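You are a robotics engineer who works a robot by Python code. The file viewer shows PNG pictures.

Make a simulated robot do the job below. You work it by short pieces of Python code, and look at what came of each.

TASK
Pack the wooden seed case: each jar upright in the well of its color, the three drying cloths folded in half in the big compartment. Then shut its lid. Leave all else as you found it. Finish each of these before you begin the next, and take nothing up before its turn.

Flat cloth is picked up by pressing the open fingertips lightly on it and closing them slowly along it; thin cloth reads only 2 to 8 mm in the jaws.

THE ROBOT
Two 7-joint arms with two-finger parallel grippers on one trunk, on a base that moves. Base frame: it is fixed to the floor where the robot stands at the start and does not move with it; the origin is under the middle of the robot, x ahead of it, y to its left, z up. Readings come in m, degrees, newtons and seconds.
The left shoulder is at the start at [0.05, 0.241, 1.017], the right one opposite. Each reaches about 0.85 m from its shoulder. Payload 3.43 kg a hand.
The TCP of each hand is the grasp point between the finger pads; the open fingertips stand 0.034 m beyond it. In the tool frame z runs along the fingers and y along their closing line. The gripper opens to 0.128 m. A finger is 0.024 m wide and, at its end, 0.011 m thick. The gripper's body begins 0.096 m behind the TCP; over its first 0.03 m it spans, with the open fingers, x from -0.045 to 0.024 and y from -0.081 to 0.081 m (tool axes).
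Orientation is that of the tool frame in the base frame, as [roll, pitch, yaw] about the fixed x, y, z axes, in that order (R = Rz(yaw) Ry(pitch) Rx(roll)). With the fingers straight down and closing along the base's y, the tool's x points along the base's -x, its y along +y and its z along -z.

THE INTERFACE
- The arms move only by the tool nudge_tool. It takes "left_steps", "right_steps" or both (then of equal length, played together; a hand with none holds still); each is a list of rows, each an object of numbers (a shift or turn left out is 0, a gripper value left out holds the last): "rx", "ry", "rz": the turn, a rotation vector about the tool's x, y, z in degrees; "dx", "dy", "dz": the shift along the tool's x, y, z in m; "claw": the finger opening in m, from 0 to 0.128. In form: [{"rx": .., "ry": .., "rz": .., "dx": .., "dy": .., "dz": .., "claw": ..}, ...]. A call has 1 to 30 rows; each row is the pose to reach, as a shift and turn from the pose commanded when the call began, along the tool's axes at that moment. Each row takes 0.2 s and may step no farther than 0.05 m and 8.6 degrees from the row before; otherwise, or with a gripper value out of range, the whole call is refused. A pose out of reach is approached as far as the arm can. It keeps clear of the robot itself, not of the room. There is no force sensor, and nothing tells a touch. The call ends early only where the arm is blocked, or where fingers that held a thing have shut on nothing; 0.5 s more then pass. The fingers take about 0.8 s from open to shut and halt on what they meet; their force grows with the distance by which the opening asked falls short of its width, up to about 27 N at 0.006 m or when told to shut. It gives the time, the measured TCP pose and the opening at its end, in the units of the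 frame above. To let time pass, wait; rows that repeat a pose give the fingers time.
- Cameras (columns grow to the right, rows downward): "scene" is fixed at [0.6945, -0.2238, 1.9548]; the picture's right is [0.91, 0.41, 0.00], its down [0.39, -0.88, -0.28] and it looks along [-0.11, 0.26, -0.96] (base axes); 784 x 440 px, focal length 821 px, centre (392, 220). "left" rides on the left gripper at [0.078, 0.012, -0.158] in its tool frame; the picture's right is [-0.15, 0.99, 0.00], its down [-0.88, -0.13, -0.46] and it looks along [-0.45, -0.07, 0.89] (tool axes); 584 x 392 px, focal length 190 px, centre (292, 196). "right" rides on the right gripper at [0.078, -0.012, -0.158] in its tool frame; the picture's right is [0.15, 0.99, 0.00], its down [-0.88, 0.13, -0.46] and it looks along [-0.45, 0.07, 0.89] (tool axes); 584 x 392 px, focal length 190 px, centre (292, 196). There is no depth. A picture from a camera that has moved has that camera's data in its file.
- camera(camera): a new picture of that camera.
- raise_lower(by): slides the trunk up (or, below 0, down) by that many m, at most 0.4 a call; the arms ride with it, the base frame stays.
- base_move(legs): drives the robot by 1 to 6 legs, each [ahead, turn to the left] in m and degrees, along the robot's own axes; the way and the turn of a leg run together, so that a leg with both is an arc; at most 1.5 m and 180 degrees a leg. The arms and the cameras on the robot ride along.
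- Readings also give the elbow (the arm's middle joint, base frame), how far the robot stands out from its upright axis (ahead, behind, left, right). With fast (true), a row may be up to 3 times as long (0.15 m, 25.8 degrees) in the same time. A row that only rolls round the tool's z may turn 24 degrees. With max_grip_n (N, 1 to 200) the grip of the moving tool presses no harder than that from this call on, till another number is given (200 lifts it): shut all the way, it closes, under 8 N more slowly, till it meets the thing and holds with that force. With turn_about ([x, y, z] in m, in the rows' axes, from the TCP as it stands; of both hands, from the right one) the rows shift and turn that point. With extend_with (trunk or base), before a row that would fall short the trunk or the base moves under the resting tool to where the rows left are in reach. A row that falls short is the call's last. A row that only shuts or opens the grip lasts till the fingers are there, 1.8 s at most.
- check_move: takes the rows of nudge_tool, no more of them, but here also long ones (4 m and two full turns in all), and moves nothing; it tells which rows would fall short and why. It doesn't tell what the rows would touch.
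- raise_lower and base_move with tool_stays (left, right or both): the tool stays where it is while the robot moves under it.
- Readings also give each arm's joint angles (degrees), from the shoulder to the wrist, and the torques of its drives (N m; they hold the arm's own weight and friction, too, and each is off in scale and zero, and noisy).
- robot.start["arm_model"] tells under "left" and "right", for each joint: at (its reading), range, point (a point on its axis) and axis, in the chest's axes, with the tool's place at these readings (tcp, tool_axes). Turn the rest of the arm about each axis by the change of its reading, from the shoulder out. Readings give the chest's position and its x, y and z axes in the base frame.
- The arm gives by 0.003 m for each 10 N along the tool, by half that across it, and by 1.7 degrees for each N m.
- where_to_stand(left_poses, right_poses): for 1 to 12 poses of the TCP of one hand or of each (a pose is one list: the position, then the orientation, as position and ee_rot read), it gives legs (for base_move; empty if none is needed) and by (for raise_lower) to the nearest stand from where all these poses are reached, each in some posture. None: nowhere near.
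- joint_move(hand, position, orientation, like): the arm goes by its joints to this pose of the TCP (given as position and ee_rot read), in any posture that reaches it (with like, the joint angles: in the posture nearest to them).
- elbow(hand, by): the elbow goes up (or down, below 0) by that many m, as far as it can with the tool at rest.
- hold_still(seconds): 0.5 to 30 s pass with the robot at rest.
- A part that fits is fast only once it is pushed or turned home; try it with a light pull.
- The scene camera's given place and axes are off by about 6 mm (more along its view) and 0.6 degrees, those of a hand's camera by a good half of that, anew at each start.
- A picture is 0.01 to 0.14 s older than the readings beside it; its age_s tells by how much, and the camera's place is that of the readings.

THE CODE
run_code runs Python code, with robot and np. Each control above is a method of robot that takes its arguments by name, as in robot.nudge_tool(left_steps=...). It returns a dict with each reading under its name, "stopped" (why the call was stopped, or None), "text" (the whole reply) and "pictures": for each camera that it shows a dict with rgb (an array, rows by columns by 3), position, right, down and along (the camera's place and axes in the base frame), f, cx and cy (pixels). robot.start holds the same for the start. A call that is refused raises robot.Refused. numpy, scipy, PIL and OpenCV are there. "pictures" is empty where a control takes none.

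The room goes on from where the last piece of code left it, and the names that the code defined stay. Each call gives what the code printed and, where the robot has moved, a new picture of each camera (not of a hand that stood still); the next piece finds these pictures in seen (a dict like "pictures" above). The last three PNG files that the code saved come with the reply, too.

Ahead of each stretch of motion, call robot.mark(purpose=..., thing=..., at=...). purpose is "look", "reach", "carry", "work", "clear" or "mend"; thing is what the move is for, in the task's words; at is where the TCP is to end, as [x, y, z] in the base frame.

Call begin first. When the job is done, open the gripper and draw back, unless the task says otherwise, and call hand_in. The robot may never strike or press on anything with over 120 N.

Request:
begin()

```text
The code runs in /workdir/runs/start0.
t: 0.0
left_position: [0.4234, 0.12, 1.0037]
left_ee_rot: [179.9, -0.1, -179.9]
left_gripper_width: 0.128
left_joint angles: [129.1, 28.9, -101.3, 92.2, -55.8, 97.3, -117.8]
left_joint torques: [18.18, -1.74, 5.07, -1.33, -0.15, 0.17, 0.07]
left_elbow: [0.27, 0.374, 1.191]
right_position: [0.4105, -0.1595, 1.0657]
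right_ee_rot: [180.0, 0.0, -180.0]
right_gripper_width: 0.128
right_joint angles: [146.7, 29.3, -117.0, 88.0, -42.9, 98.1, -129.9]
right_joint torques: [12.86, -2.99, 3.89, -6.5, 0.11, 0.11, 0.03]
right_elbow: [0.211, -0.377, 1.245]
trunk travel left (down, up): [-0.188, 0.213]
robot x, y, heading: [0.0008, -0.001, 0.1]
stands out: [0.47, 0.28, 0.44, 0.45]
chest position: [-0.0, -0.0, 1.0167]
chest axes: [[1.0, 0.0, 0.0], [0.0, 1.0, 0.0], [0.0, 0.0, 1.0]]
at 0 s; pictures: scene, right, left
```

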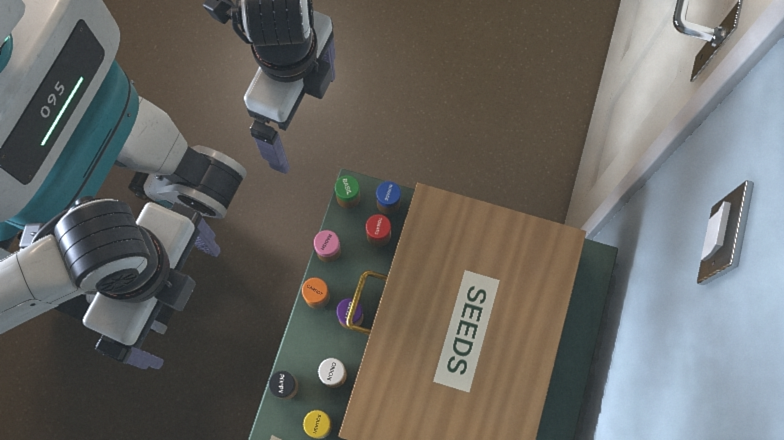

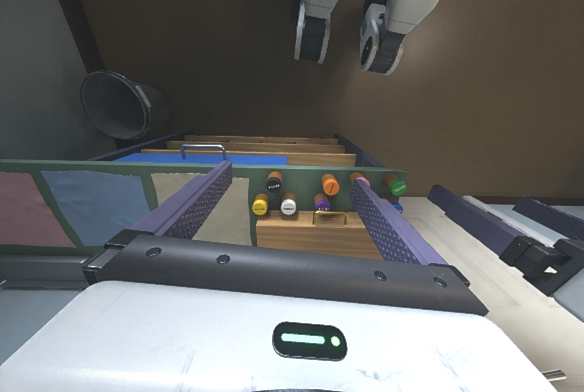

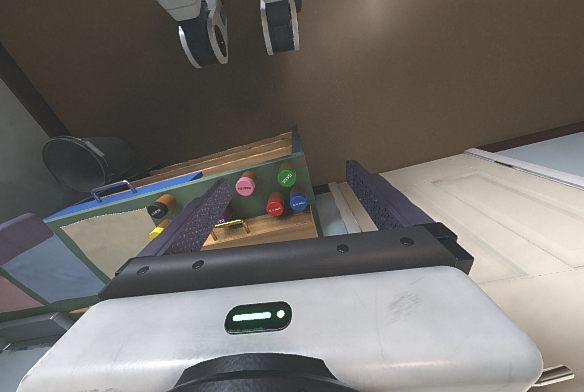

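```python
from PIL import Image
import json, os
s=robot.start
print(s.keys())
for k,v in s.items():
    if k not in('pictures',): print(k, v)
for k,p in s['pictures'].items():
    print(k,{a:(b if a!='rgb' else b.shape) for a,b in p.items()})
def save(p,name,sc=2,box=None):
    im=Image.fromarray(p['rgb'] if isinstance(p,dict) else p)
    if box: im=im.crop(box)
    im=im.resize((int(im.width*sc),int(im.height*sc)),Image.LANCZOS); im.save(name)
for k,p in s['pictures'].items(): save(p,k+'0.png',2)
print(os.getcwd())
```

```text
dict_keys(['stopped', 'text', 't', 'left_position', 'left_ee_rot', 'left_gripper_width', 'left_joint angles', 'left_joint torques', 'left_elbow', 'right_position', 'right_ee_rot', 'right_gripper_width', 'right_joint angles', 'right_joint torques', 'right_elbow', 'trunk travel left (down, up)', 'robot x, y, heading', 'stands out', 'chest position', 'chest axes', 'pictures', 'arm_model'])
stopped None
text t: 0.0
left_position: [0.4234, 0.12, 1.0037]
left_ee_rot: [179.9, -0.1, -179.9]
left_gripper_width: 0.128
left_joint angles: [129.1, 28.9, -101.3, 92.2, -55.8, 97.3, -117.8]
left_joint torques: [18.18, -1.74, 5.07, -1.33, -0.15, 0.17, 0.07]
left_elbow: [0.27, 0.374, 1.191]
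right_position: [0.4105, -0.1595, 1.0657]
right_ee_rot: [180.0, 0.0, -180.0]
right_gripper_width: 0.128
right_joint angles: [146.7, 29.3, -117.0, 88.0, -42.9, 98.1, -129.9]
right_joint torques: [12.86, -2.99, 3.89, -6.5, 0.11, 0.11, 0.03]
right_elbow: [0.211, -0.377, 1.245]
trunk travel left (down, up): [-0.188, 0.213]
robot x, y, heading: [0.0008, -0.001, 0.1]
stands out: [0.47, 0.28, 0.44, 0.45]
chest position: [-0.0, -0.0, 1.0167]
chest axes: [[1.0, 0.0, 0.0], [0.0, 1.0, 0.0], [0.0, 0.0, 1.0]]
t 0.0
left_position [0.4234, 0.12, 1.0037]
left_ee_rot [179.9, -0.1, -179.9]
left_gripper_width 0.128
left_joint angles [129.1, 28.9, -101.3, 92.2, -55.8, 97.3, -117.8]
left_joint torques [18.18, -1.74, 5.07, -1.33, -0.15, 0.17, 0.07]
left_elbow [0.27, 0.374, 1.191]
right_position [0.4105, -0.1595, 1.0657]
right_ee_rot [180.0, 0.0, -180.0]
right_gripper_width 0.128
right_joint angles [146.7, 29.3, -117.0, 88.0, -42.9, 98.1, -129.9]
right_joint torques [12.86, -2.99, 3.89, -6.5, 0.11, 0.11, 0.03]
right_elbow [0.211, -0.377, 1.245]
trunk travel left (down, up) [-0.188, 0.213]
robot x, y, heading [0.0008, -0.001, 0.1]
stands out [0.47, 0.28, 0.44, 0.45]
chest position [-0.0, -0.0, 1.0167]
chest axes [[1.0, 0.0, 0.0], [0.0, 1.0, 0.0], [0.0, 0.0, 1.0]]
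arm_model {'left': {'at': [129.1, 28.91, -101.25, 92.24, -55.8, 97.31, -117.76], 'range': [[-66.0, 170.0], [-23.0, 147.0], [-147.0, 147.0], [2.0, 144.0], [-164.0, 164.0], [-115.0, 115.0], [-172.0, 172.0]], 'point': [[0.05, 0.1768, 0.0], [0.05, 0.2412, 0.0], [0.1132, 0.2861, 0.0513], [0.2704, 0.3738, 0.1741], [0.3289, 0.2987, 0.1973], [0.4236, 0.1198, 0.223], [0.4235, 0.1198, 0.168]], 'axis': [[0.0, -1.0, 0.0], [-0.6307, 0.0, 0.776], [-0.6793, -0.4834, -0.5521], [0.5453, 0.1709, -0.8206], [-0.4641, 0.8768, -0.1258], [0.8839, 0.4677, -0.0003], [0.0009, -0.0011, 1.0]], 'slides': [False, False, False, False, False, False, False], 'tcp': [0.4234, 0.12, -0.013], 'tool_axes': [[-1.0, -0.0023, 0.0009], [-0.0023, 1.0, 0.0011], [-0.0009, 0.0011, -1.0]]}, 'right': {'at': [146.69, 29.28, -116.97, 87.97, -42.94, 98.08, -129.89], 'range': [[-66.0, 170.0], [-23.0, 147.0], [-147.0, 147.0], [2.0, 144.0], [-164.0, 164.0], [-115.0, 115.0], [-172.0, 172.0]], 'point': [[0.05, -0.1767, 0.0], [0.05, -0.2411, 0.0], [0.0945, -0.2866, 0.0678], [0.2109, -0.3772, 0.2283], [0.281, -0.3146, 0.2563], [0.4105, -0.1597, 0.2851], [0.4105, -0.1597, 0.2301]], 'axis': [[0.0, -1.0, 0.0], [0.8357, 0.0, -0.5492], [0.479, -0.4891, 0.7289], [-0.623, 0.3956, 0.6748], [0.635, 0.7595, 0.141], [-0.7673, 0.6413, 0.0006], [-0.0002, 0.0007, -1.0]], 'slides': [False, False, False, False, False, False, False], 'tcp': [0.4104, -0.1595, 0.0491], 'tool_axes': [[-1.0, 0.0, 0.0002], [0.0, 1.0, 0.0007], [-0.0002, 0.0007, -1.0]]}}
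scene {'position': array([ 0.6945, -0.2238,  1.9548]), 'right': array([0.9131, 0.4078, 0.    ]), 'down': array([ 0.3913, -0.8761, -0.2818]), 'along': array([-0.1149,  0.2573, -0.9595]), 'f': 821.1, 'cx': 392.0, 'cy': 220.0, 'age_s': 0.041, 'rgb': (440, 784, 3)}
right {'position': array([ 0.3329, -0.1716,  1.225 ]), 'right': array([-1.460e-01,  9.893e-01,  6.000e-04]), 'down': array([0.8803, 0.1296, 0.4562]), 'along': array([ 0.4512,  0.0672, -0.8899]), 'f': 189.8, 'cx': 292.0, 'cy': 196.0, 'age_s': 0.043, 'rgb': (392, 584, 3)}
left {'position': array([0.3459, 0.1318, 1.1621]), 'right': array([1.443e-01, 9.896e-01, 9.000e-04]), 'down': array([ 0.8809, -0.1289,  0.4553]), 'along': array([ 0.4506, -0.065 , -0.8904]), 'f': 189.8, 'cx': 292.0, 'cy': 196.0, 'age_s': 0.034, 'rgb': (392, 584, 3)}
/workdir/runs/start0
at 0 s; pictures: scene0.png, right0.png, left0.png
```

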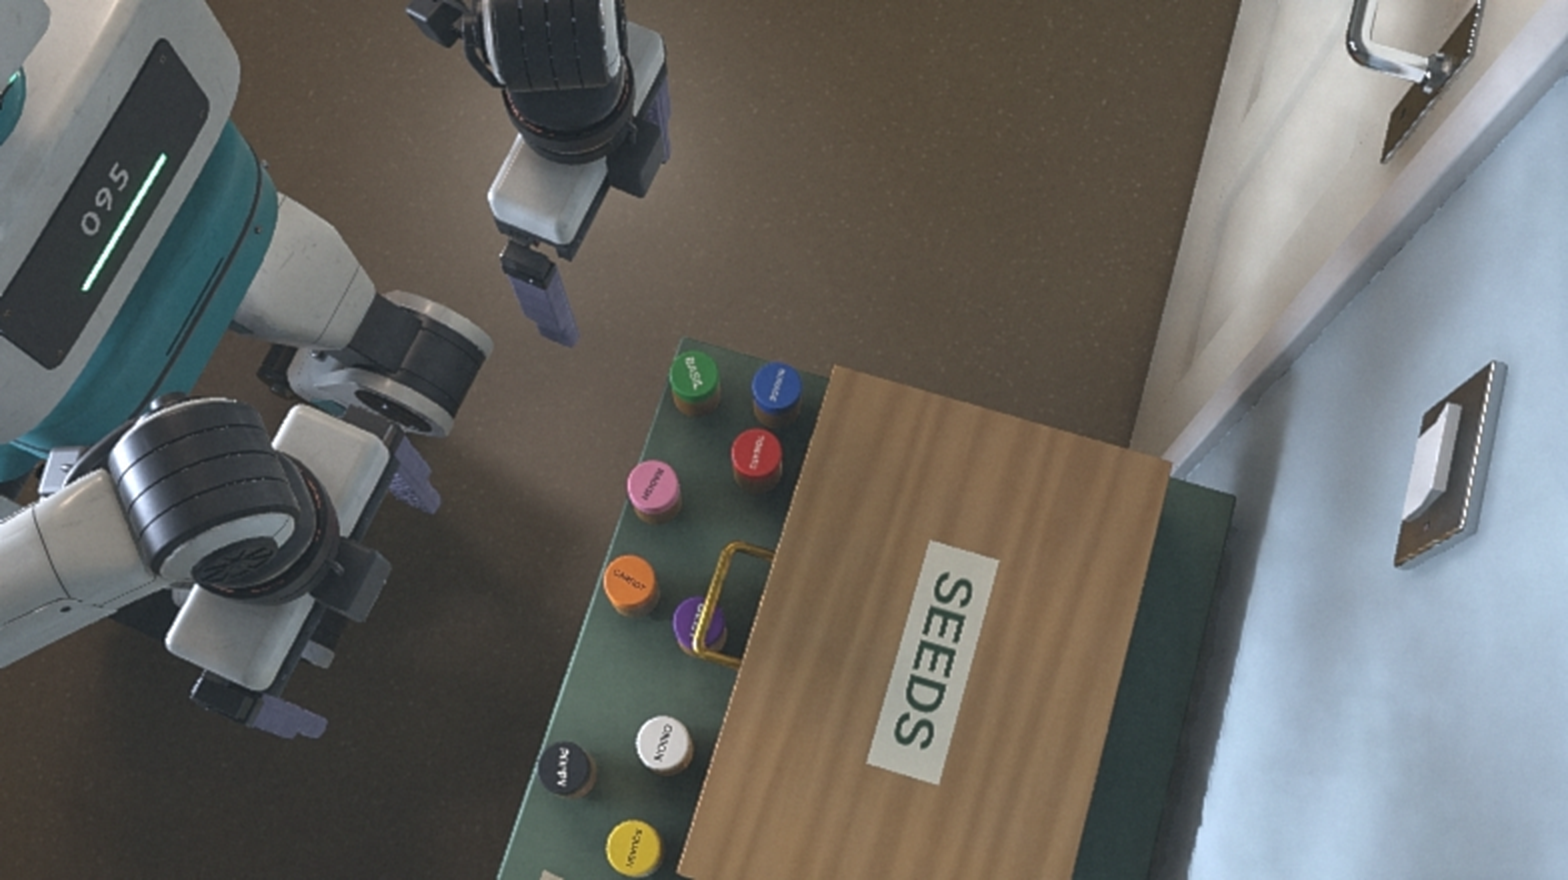

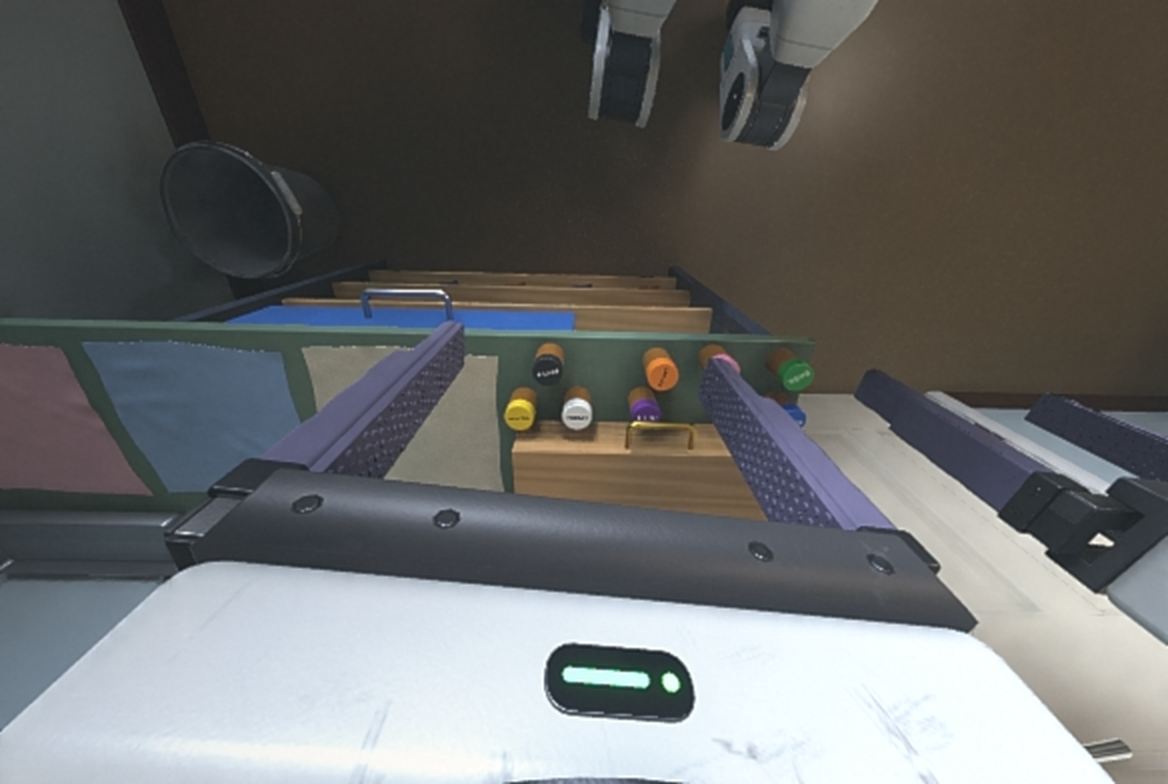

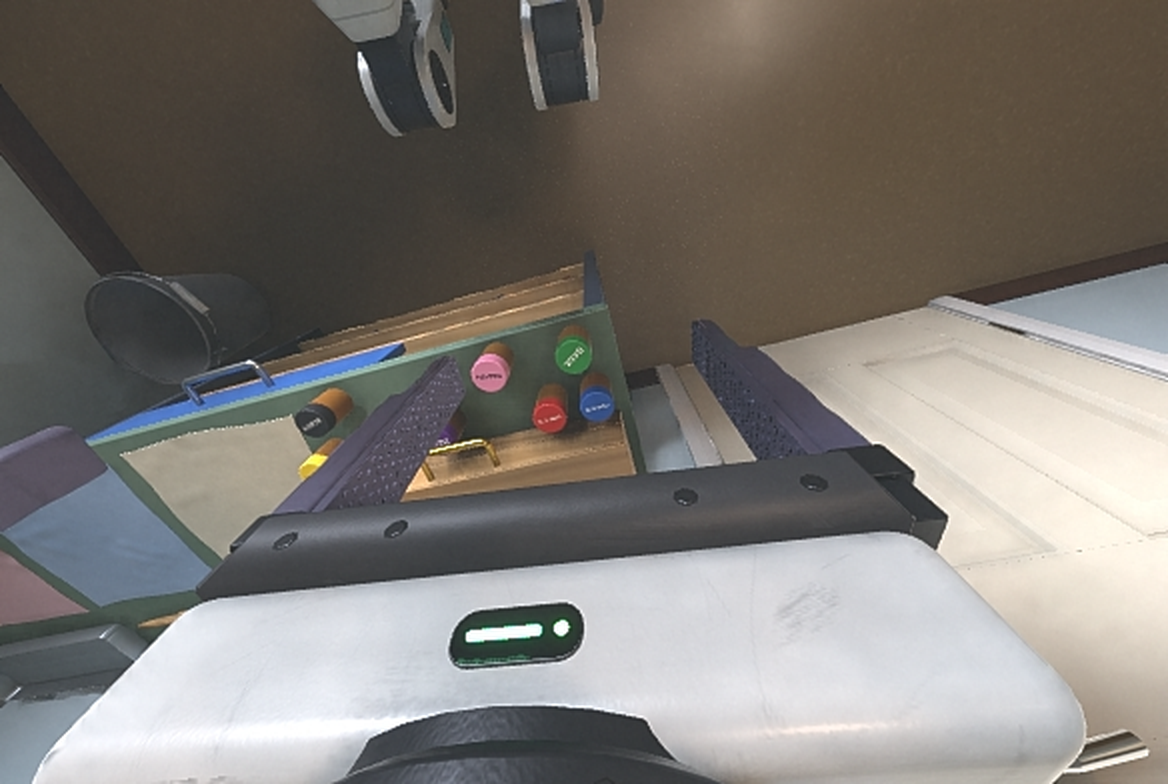

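```python
P0=s['pictures']
def ray(p,u,v):
    d=p['along']+p['right']*(u-p['cx'])/p['f']+p['down']*(v-p['cy'])/p['f']
    return np.array(p['position'],float), d/np.linalg.norm(d)
def tri(obs):
    A=np.zeros((3,3));b=np.zeros(3)
    for p,u,v in obs:
        o,d=ray(p,u,v);M=np.eye(3)-np.outer(d,d);A+=M;b+=M@o
    x=np.linalg.solve(A,b)
    return x,[round(float(np.linalg.norm(np.cross(x-ray(*o)[0],ray(*o)[1]))),4) for o in obs]
def onz(p,u,v,z):
    o,d=ray(p,u,v);return o+d*(z-o[2])/d[2]
def proj(p,x):
    d=np.array(x)-p['position'];z=d@p['along']
    return np.array([p['cx']+p['f']*(d@p['right'])/z,p['cy']+p['f']*(d@p['down'])/z])
np.set_printoptions(precision=4,suppress=True)
sc=dict(green=(694,376),blue=(777,386),red=(756,455),pink=(653,487),orange=(630,583),purple=(699,624),white=(664,742),black=(566,768),yellow=(633,847))
ri=dict(black=(548,371),orange=(661,374),yellow=(519,415),white=(577,414),green=(797,376))
le=dict(pink=(490,373),green=(573,355),red=(549,414),blue=(596,404),black=(314,421))
for k in sc:
    obs=[(P0['scene'],sc[k][0]/2,sc[k][1]/2)]
    if k in ri: obs.append((P0['right'],ri[k][0]/2,ri[k][1]/2))
    if k in le: obs.append((P0['left'],le[k][0]/2,le[k][1]/2))
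    if len(obs)>1: print(k,*tri(obs))
print('table corner',tri([(P0['scene'],683/2,338/2),(P0['right'],813/2,340/2),(P0['left'],607/2,305/2)]))
print('lid corner R',tri([(P0['scene'],678/2,872/2),(P0['right'],513/2,446/2)]))
print('lid corner L',tri([(P0['scene'],835/2,365/2),(P0['left'],625/2,440/2)]))
print('handle R',tri([(P0['scene'],697/2,652/2),(P0['right'],630/2,426/2),(P0['left'],425/2,455/2)]))
print('handle L',tri([(P0['scene'],731/2,547/2),(P0['right'],691/2,427/2),(P0['left'],489/2,441/2)]))
save(P0['scene'],'a.png',5,(240,150,440,440))
save(P0['right'],'b.png',6,(230,150,430,270))
save(P0['left'],'c.png',6,(130,140,340,270))
```

```text
green [0.479  0.1008 0.8206] [0.0027, 0.0022, 0.0019]
blue [0.5367 0.1169 0.8161] [0.0001, 0.0001]
red [0.5439 0.0648 0.8111] [0.0006, 0.0006]
pink [0.4871 0.0137 0.811 ] [0.0019, 0.0019]
orange [ 0.502  -0.0572  0.8199] [0.0019, 0.0019]
white [ 0.5712 -0.147   0.8174] [0.0021, 0.0021]
black [ 0.518  -0.1891  0.8112] [0.0032, 0.0037, 0.0019]
yellow [ 0.5824 -0.2185  0.8182] [0.0024, 0.0024]
table corner (array([0.4487, 0.1399, 0.7656]), [0.002, 0.0012, 0.0017])
lid corner R (array([ 0.618 , -0.2209,  0.8349]), [0.0023, 0.0023])
lid corner L (array([0.5712, 0.1419, 0.8374]), [0.0002, 0.0002])
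handle R (array([ 0.5696, -0.08  ,  0.8248]), [0.0056, 0.0044, 0.0039])
handle L (array([ 0.5598, -0.0045,  0.8269]), [0.0043, 0.0033, 0.0034])
at 0 s; pictures: a.png, b.png, c.png
```

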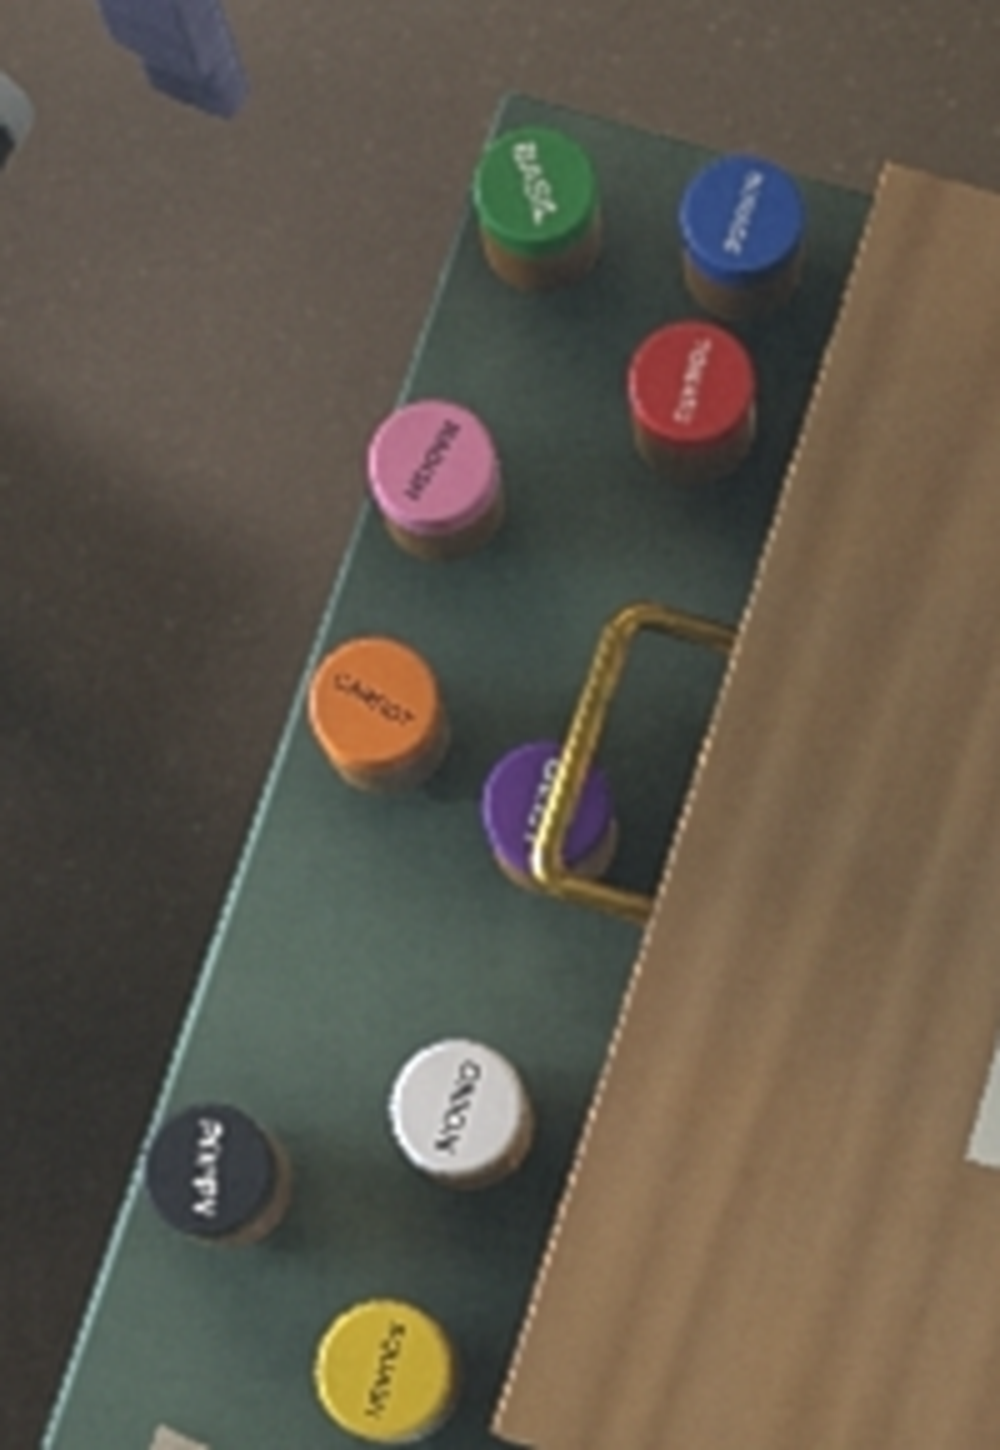

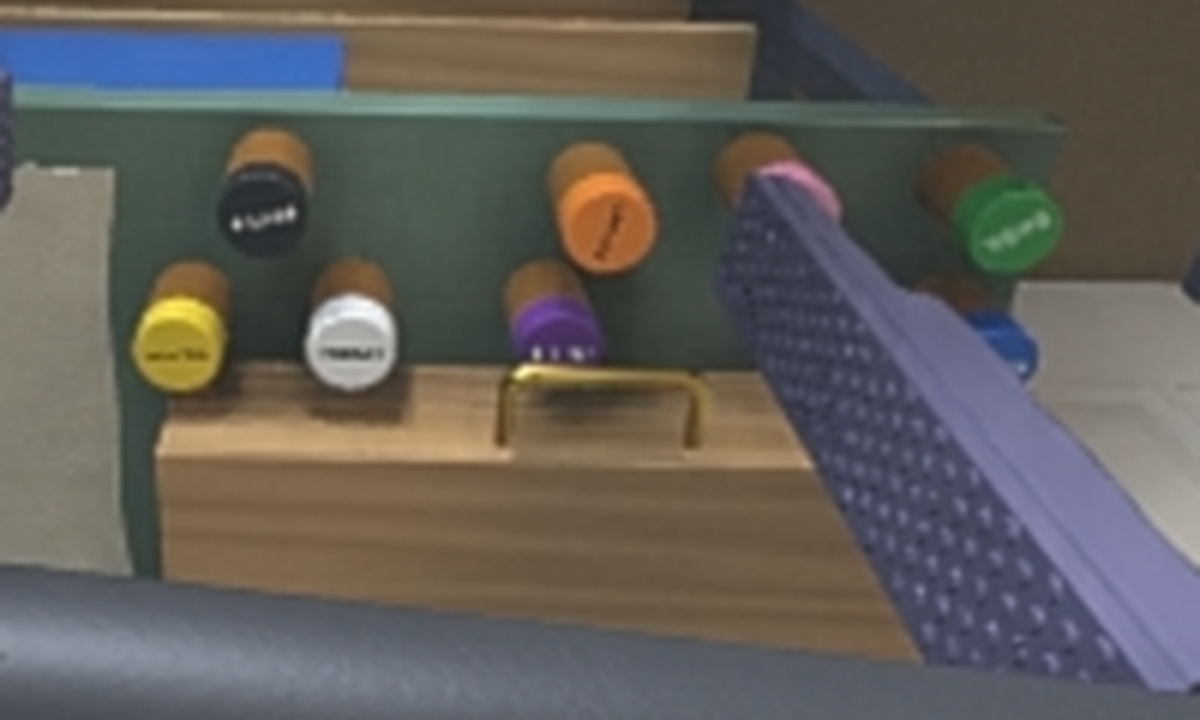

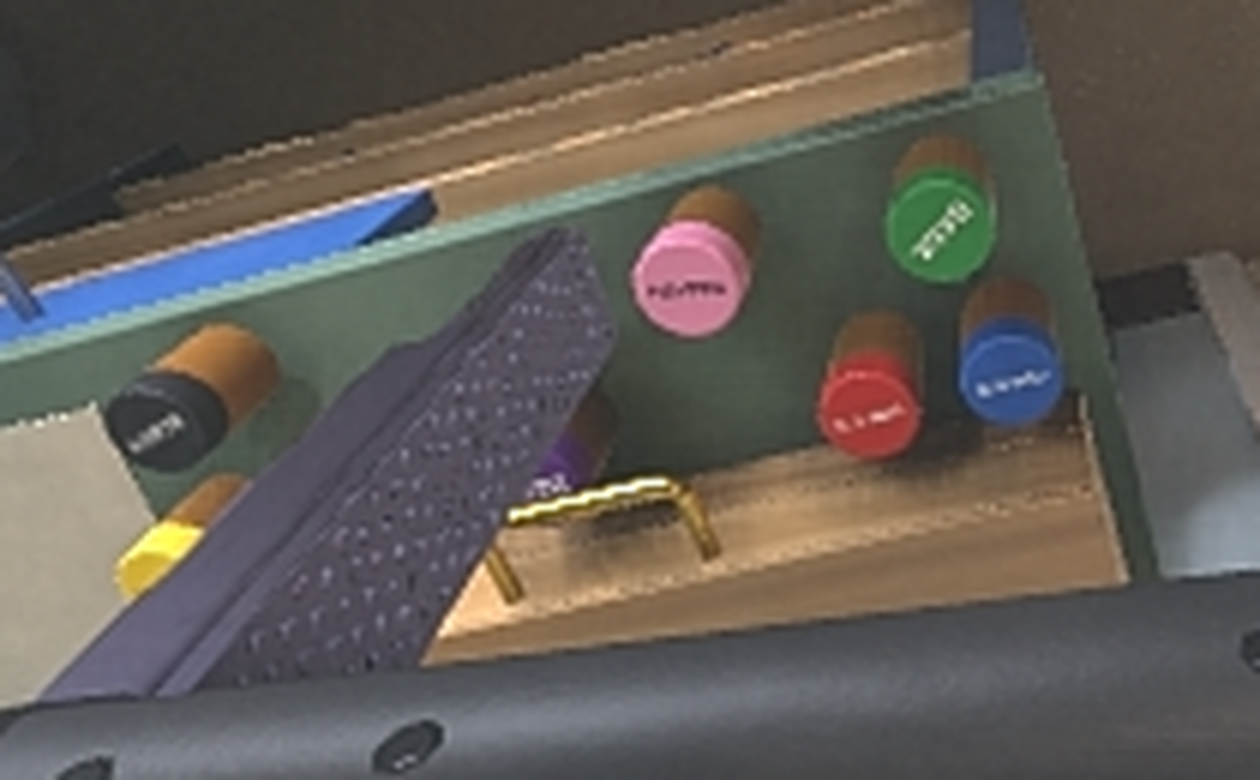

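```python
import cv2
def topview(p,z,xr,yr,res=0.001):
    # image: rows = -x (far at the top), cols = -y
    xs=np.arange(xr[1],xr[0],-res);ys=np.arange(yr[1],yr[0],-res)
    X,Y=np.meshgrid(xs,ys,indexing='ij')
    D=np.stack([X,Y,np.full_like(X,z)],-1)-p['position']
    w=D@p['along'];w[w<1e-3]=1e-3
    u=p['cx']+p['f']*(D@p['right'])/w;v=p['cy']+p['f']*(D@p['down'])/w
    im=cv2.remap(p['rgb'],(u-0.5).astype(np.float32),(v-0.5).astype(np.float32),cv2.INTER_CUBIC)
    return im
def grid(im,xr,yr,res,step=0.1):
    im=im.copy()
    for x in np.arange(np.ceil(xr[0]/step)*step,xr[1],step):
        r=int(round((xr[1]-x)/res));cv2.line(im,(0,r),(12,r),(255,255,0),1);cv2.putText(im,'%.2f'%x,(14,r+4),0,0.4,(255,255,0),1)
        for y in np.arange(np.ceil(yr[0]/step)*step,yr[1],step):
            c=int(round((yr[1]-y)/res));cv2.drawMarker(im,(c,r),(255,255,0),cv2.MARKER_CROSS,7,1)
    for y in np.arange(np.ceil(yr[0]/step)*step,yr[1],step):
        c=int(round((yr[1]-y)/res));cv2.putText(im,'%.2f'%y,(c-15,12),0,0.4,(255,255,0),1)
    return im
def tv(p,z,xr,yr,name,res=0.001,step=0.1):
    Image.fromarray(grid(topview(p,z,xr,yr,res),xr,yr,res,step)).save(name)
tv(P0['right'],0.76,(0.3,1.1),(-1.3,0.25),'a.png')
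tv(P0['left'],0.76,(0.3,1.1),(-1.3,0.25),'b.png')
tv(P0['scene'],0.76,(0.3,1.1),(-0.4,0.4),'c.png')
S=P0['scene']
for n,(u,v) in dict(FL=(835,365),FR=(678,872),BL=(1171,462),BRedge=(1073,878)).items(): print(n,onz(S,u/2,v/2,0.836))
for n,(u,v) in dict(FL=(683,338),BL=(1236,496),F=(498,878),B=(1144,878)).items(): print('table',n,onz(S,u/2,v/2,0.76))
print('wheels',tri([(P0['right'],770/2,148/2),(P0['left'],570/2,103/2)]),tri([(P0['right'],620/2,123/2),(P0['left'],425/2,130/2)]))
print('drawer handle',tri([(P0['right'],366/2,293/2),(P0['left'],186/2,384/2)]),tri([(P0['right'],445/2,293/2),(P0['left'],255/2,364/2)]))
print('drawer corner',tri([(P0['right'],575/2,313/2),(P0['left'],402/2,345/2)]))
print('leg foot',tri([(P0['right'],673/2,267/2),(P0['left'],590/2,253/2)]))
print('bucket',tri([(P0['right'],225/2,210/2),(P0['left'],148/2,330/2)]))
```

```text
FL [0.5711 0.1426 0.836 ]
FR [ 0.6178 -0.2232  0.836 ]
BL [0.8171 0.173  0.836 ]
BRedge [ 0.8569 -0.1206  0.836 ]
table FL [0.4467 0.1398 0.76  ]
table BL [0.8791 0.195  0.76  ]
table F [ 0.4987 -0.2785  0.76  ]
table B [ 0.9135 -0.0933  0.76  ]
wheels (array([0.2157, 0.1301, 0.4627]), [0.0027, 0.0027]) (array([ 0.203 , -0.1232,  0.3753]), [0.0007, 0.0007])
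drawer handle (array([ 0.4984, -0.4628,  0.6753]), [0.0008, 0.0008]) (array([ 0.4837, -0.3517,  0.6724]), [0.0002, 0.0002])
drawer corner (array([ 0.4975, -0.1615,  0.6313]), [0.001, 0.001])
leg foot (array([0.4853, 0.1294, 0.0048]), [0.0033, 0.0033])
bucket (array([ 0.4819, -1.0032,  0.2336]), [0.0005, 0.0005])
at 0 s; pictures: a.png, b.png, c.png
```

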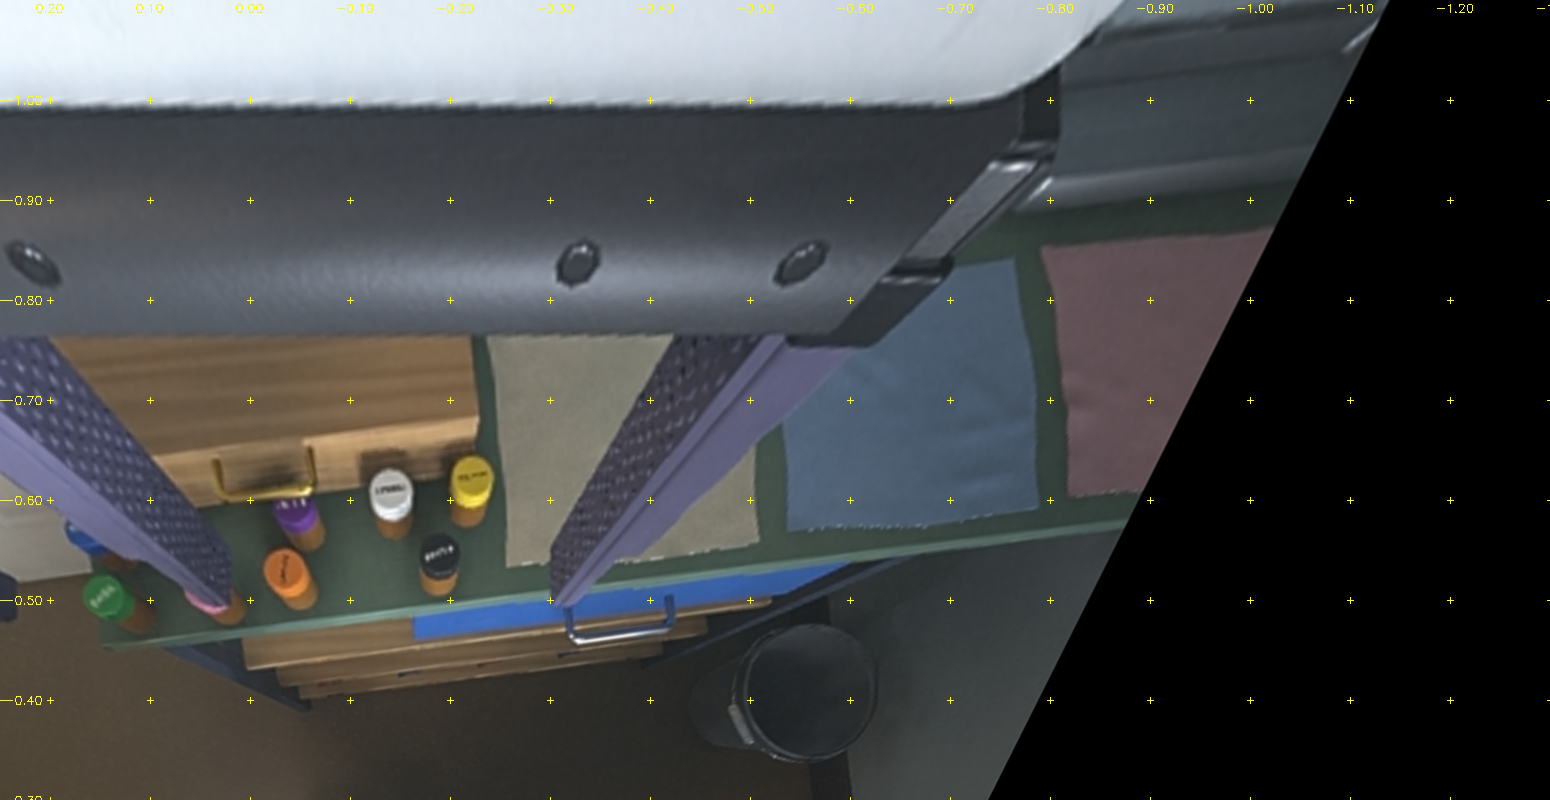

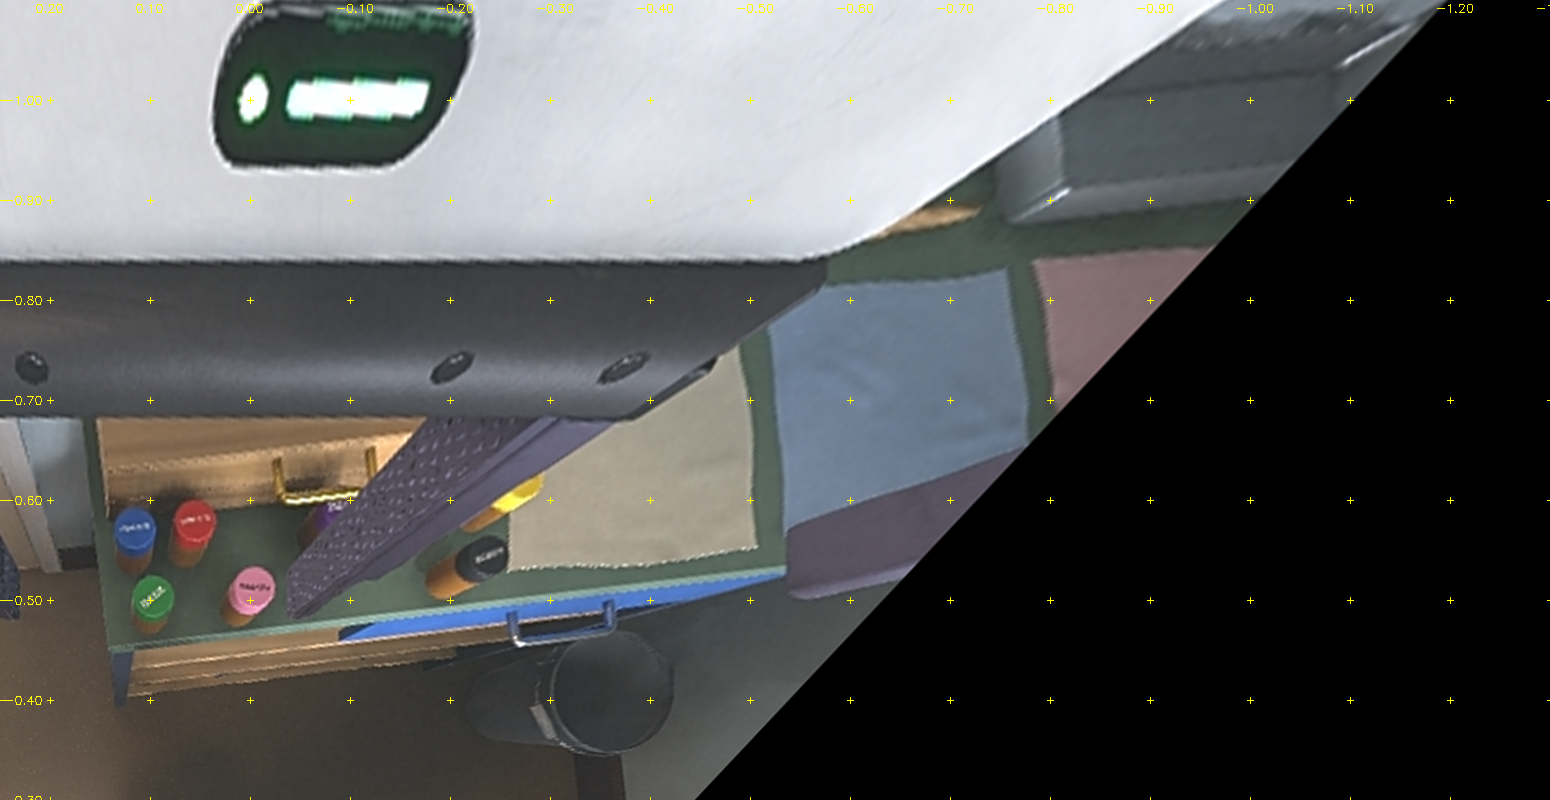

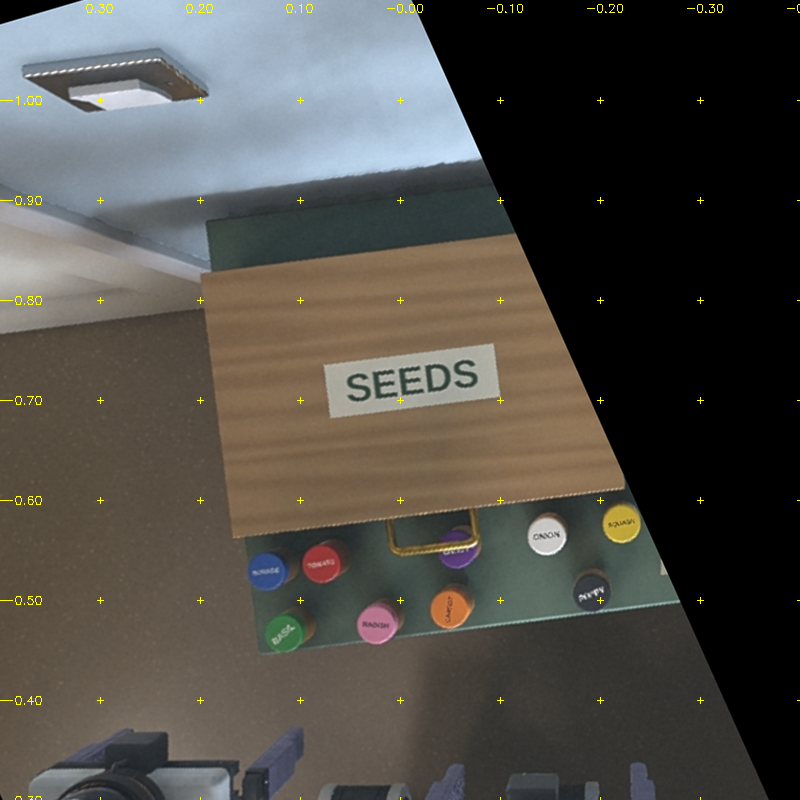

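```python
from scipy.spatial.transform import Rotation as Rot, Slerp
from scipy.optimize import least_squares
TH=np.radians(7.2); A=np.array([np.cos(TH),np.sin(TH),0]); B=np.array([-np.sin(TH),np.cos(TH),0]); Z=np.array([0,0,1.])
O=np.array([0.4467,0.1398,0])
def toB(p): p=np.array(p)-O; return np.array([p@A,p@B,p[2]])
def W(a,b,z): return O+a*A+b*B+z*Z
print('door bottom',toB(onz(S,1240/2,0,0)),toB(onz(S,1130/2,445/2,0)))
L0=P0['left'];R0=P0['right']
print('skirt left cam',toB(onz(L0,1167/2,245/2,0)),toB(onz(L0,965/2,290/2,0)),toB(onz(L0,655/2,368/2,0)))
print('right wall floor',toB(onz(R0,160/2,0,0)),toB(onz(R0,208/2,135/2,0)),toB(onz(L0,0,82/2,0)),toB(onz(L0,140/2,270/2,0)))
for z in (0.2,0.25,0.3):
    print('bucket',z,[toB(onz(R0,u/2,v/2,z))[:2] for u,v in [(200,143),(162,190),(255,277),(302,225)]],[toB(onz(L0,u/2,v/2,z))[:2] for u,v in [(120,272),(86,305),(175,383),(215,345)]])
for n,(u,v) in dict(FL=(835,365),FR=(678,872),BL=(1171,462),BRedge=(1073,878)).items(): print(n,toB(onz(S,u/2,v/2,0.836)))
for n,(u,v) in dict(FL=(683,338),BL=(1236,496),F=(498,878),B=(1144,878)).items(): print('table',n,toB(onz(S,u/2,v/2,0.76)))
for k in sc: print(k,toB(onz(S,sc[k][0]/2,sc[k][1]/2,0.816)))
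for u,v in [(697,652),(731,547),(740,662),(773,554)]: print('handle',toB(onz(S,u/2,v/2,0.829)))
AM=s['arm_model']
def fk(h,q,full=False):
    m=AM[h];R=np.eye(3);t=np.zeros(3);pts=[]
    for i in range(7):
        ax=np.array(m['axis'][i]);ax=ax/np.linalg.norm(ax);p=np.array(m['point'][i])
        pts.append(R@p+t)
        Ri=Rot.from_rotvec(ax*np.radians(q[i]-m['at'][i])).as_matrix()
        t=R@(p-Ri@p)+t;R=R@Ri
    T=np.array(m['tool_axes']).T
    out=(R@np.array(m['tcp'])+t,R@T)
    return out+(pts,) if full else out
print(fk('left',AM['left']['at']))
def ik(h,pos,R,base,zc,q0,w=0.0005):
    Rb=Rot.from_euler('z',base[2],degrees=True).as_matrix()
    p=Rb.T@(np.array(pos)-np.array([base[0],base[1],zc]));Rt=Rb.T@R
    rg=np.array(AM[h]['range']);q0=np.clip(q0,rg[:,0]+3.1,rg[:,1]-3.1)
    def f(q):
        x,Rq=fk(h,q);return np.r_[(x-p),0.2*Rot.from_matrix(Rq@Rt.T).as_rotvec(),w*np.radians(q-q0)]
    r=least_squares(f,q0,bounds=(rg[:,0]+3,rg[:,1]-3))
    return r.x,np.linalg.norm(r.fun[:6])
```

```text
door bottom [0.4422 0.9267 0.    ] [0.446  0.2759 0.    ]
skirt left cam [0.463  1.5879 0.    ] [0.4464 1.0502 0.    ] [0.4486 0.0987 0.    ]
right wall floor [-0.5471 -1.3072  0.    ] [-0.2802 -1.3085  0.    ] [-0.7197 -1.2911  0.    ] [-0.2682 -1.3072  0.    ]
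bucket 0.2 [array([-0.2436, -1.1676]), array([-0.1466, -1.2995]), array([ 0.052 , -1.1536]), array([-0.0766, -0.9905])] [array([-0.2486, -1.1323]), array([-0.2056, -1.2808]), array([ 0.0384, -1.2256]), array([-0.0269, -1.0392])]
bucket 0.25 [array([-0.2391, -1.125 ]), array([-0.1469, -1.2505]), array([ 0.042 , -1.1117]), array([-0.0803, -0.9566])] [array([-0.241 , -1.0732]), array([-0.2001, -1.2139]), array([ 0.0311, -1.1617]), array([-0.0308, -0.985 ])]
bucket 0.3 [array([-0.2346, -1.0824]), array([-0.1471, -1.2015]), array([ 0.0321, -1.0698]), array([-0.0839, -0.9226])] [array([-0.2333, -1.0141]), array([-0.1947, -1.1471]), array([ 0.0239, -1.0977]), array([-0.0346, -0.9307])]
FL [ 0.1238 -0.0129  0.836 ]
FR [ 0.1242 -0.3816  0.836 ]
BL [ 0.3716 -0.0135  0.836 ]
BRedge [ 0.3743 -0.3098  0.836 ]
table FL [ 0.   -0.    0.76]
table BL [0.4359 0.0005 0.76  ]
table F [-0.0008 -0.4215  0.76  ]
table B [ 0.4339 -0.2897  0.76  ]
green [ 0.0261 -0.0441  0.816 ]
blue [ 0.0864 -0.0339  0.816 ]
red [ 0.0872 -0.0884  0.816 ]
pink [ 0.0236 -0.1326  0.816 ]
orange [ 0.0299 -0.2037  0.816 ]
purple [ 0.0853 -0.2174  0.816 ]
white [ 0.0871 -0.3021  0.816 ]
black [ 0.0285 -0.3383  0.816 ]
yellow [ 0.0888 -0.3747  0.816 ]
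handle [ 0.0912 -0.2383  0.829 ]
handle [ 0.0915 -0.161   0.829 ]
handle [ 0.1216 -0.2363  0.829 ]
handle [ 0.1211 -0.1572  0.829 ]
(array([ 0.4234,  0.12  , -0.013 ]), array([[-1.    , -0.0023, -0.0009],
       [-0.0023,  1.    ,  0.0011],
       [ 0.0009,  0.0011, -1.    ]]))
at 0 s; pictures: none, as the robot has not moved
```

```python
import time
ST=dict(s)
robot.mark(purpose="reach",thing="lid of the seed case",at=list(W(0.091,-0.182,0.85)))
r=robot.base_move(legs=[[0.16,0]])
print(r['text'])
ST=r
```

```text
t: 1.7
left_position: [0.583, 0.1192, 1.0035]
left_ee_rot: [179.9, -0.1, 180.0]
left_gripper_width: 0.128
left_joint angles: [129.1, 28.9, -101.3, 92.2, -55.8, 97.3, -117.8]
left_joint torques: [18.47, -0.55, 5.0, -1.4, -0.12, 0.19, 0.05]
left_elbow: [0.43, 0.373, 1.191]
right_position: [0.5697, -0.1602, 1.0656]
right_ee_rot: [180.0, 0.0, 179.9]
right_gripper_width: 0.128
right_joint angles: [146.7, 29.3, -117.0, 88.0, -42.9, 98.1, -129.9]
right_joint torques: [13.01, -2.21, 3.94, -6.09, 0.04, 0.07, 0.02]
right_elbow: [0.37, -0.3779, 1.245]
trunk travel left (down, up): [-0.188, 0.213]
robot x, y, heading: [0.1563, 0.0008, -0.4]
stands out: [0.47, 0.28, 0.44, 0.45]
chest position: [0.1595, -0.0001, 1.0167]
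chest axes: [[1.0, -0.0015, -0.0002], [0.0015, 1.0, 0.0], [0.0002, 0.0, 1.0]]
at 2 s; pictures: scene, right, left
```

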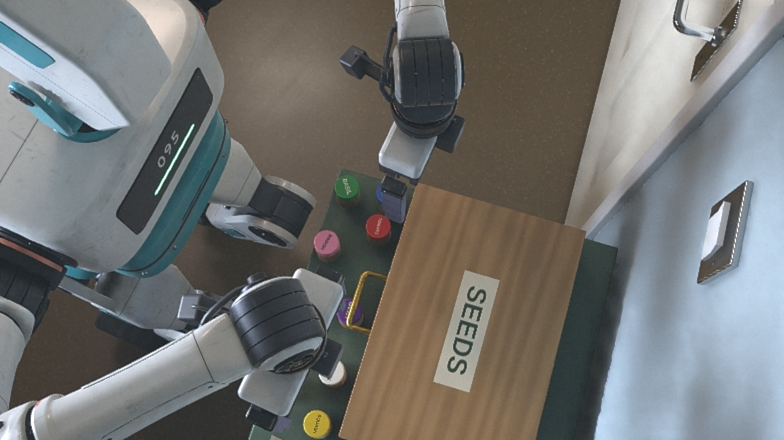

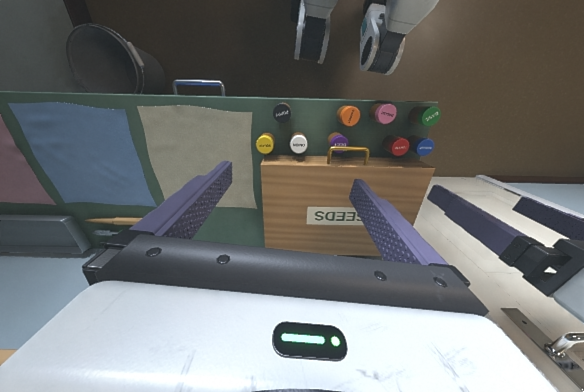

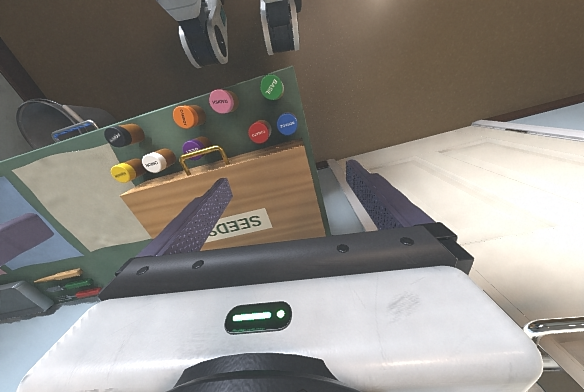

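```python
P1=dict(seen)
print({k:{a:b for a,b in p.items() if a!='rgb'} for k,p in P1.items()})
save(P1['right'],'a.png',8,(250,90,450,180))
save(P1['left'],'b.png',7,(100,60,320,210))
save(P1['right'],'c.png',5,(0,70,280,270))
```

```text
{'scene': {'position': array([ 0.6945, -0.2238,  1.9548]), 'right': array([0.9131, 0.4078, 0.    ]), 'down': array([ 0.3913, -0.8761, -0.2818]), 'along': array([-0.1149,  0.2573, -0.9595]), 'f': 821.1, 'cx': 392.0, 'cy': 220.0, 'age_s': 0.039}, 'right': {'position': array([ 0.4922, -0.172 ,  1.225 ]), 'right': array([-0.1449,  0.9894,  0.0002]), 'down': array([0.8807, 0.1289, 0.4559]), 'along': array([ 0.4511,  0.0663, -0.89  ]), 'f': 189.8, 'cx': 292.0, 'cy': 196.0, 'age_s': 0.041}, 'left': {'position': array([0.5055, 0.1312, 1.1619]), 'right': array([0.146 , 0.9893, 0.0008]), 'down': array([ 0.8809, -0.1303,  0.4551]), 'along': array([ 0.4503, -0.0656, -0.8905]), 'f': 189.8, 'cx': 292.0, 'cy': 196.0, 'age_s': 0.032}}
at 2 s; pictures: a.png, b.png, c.png
```

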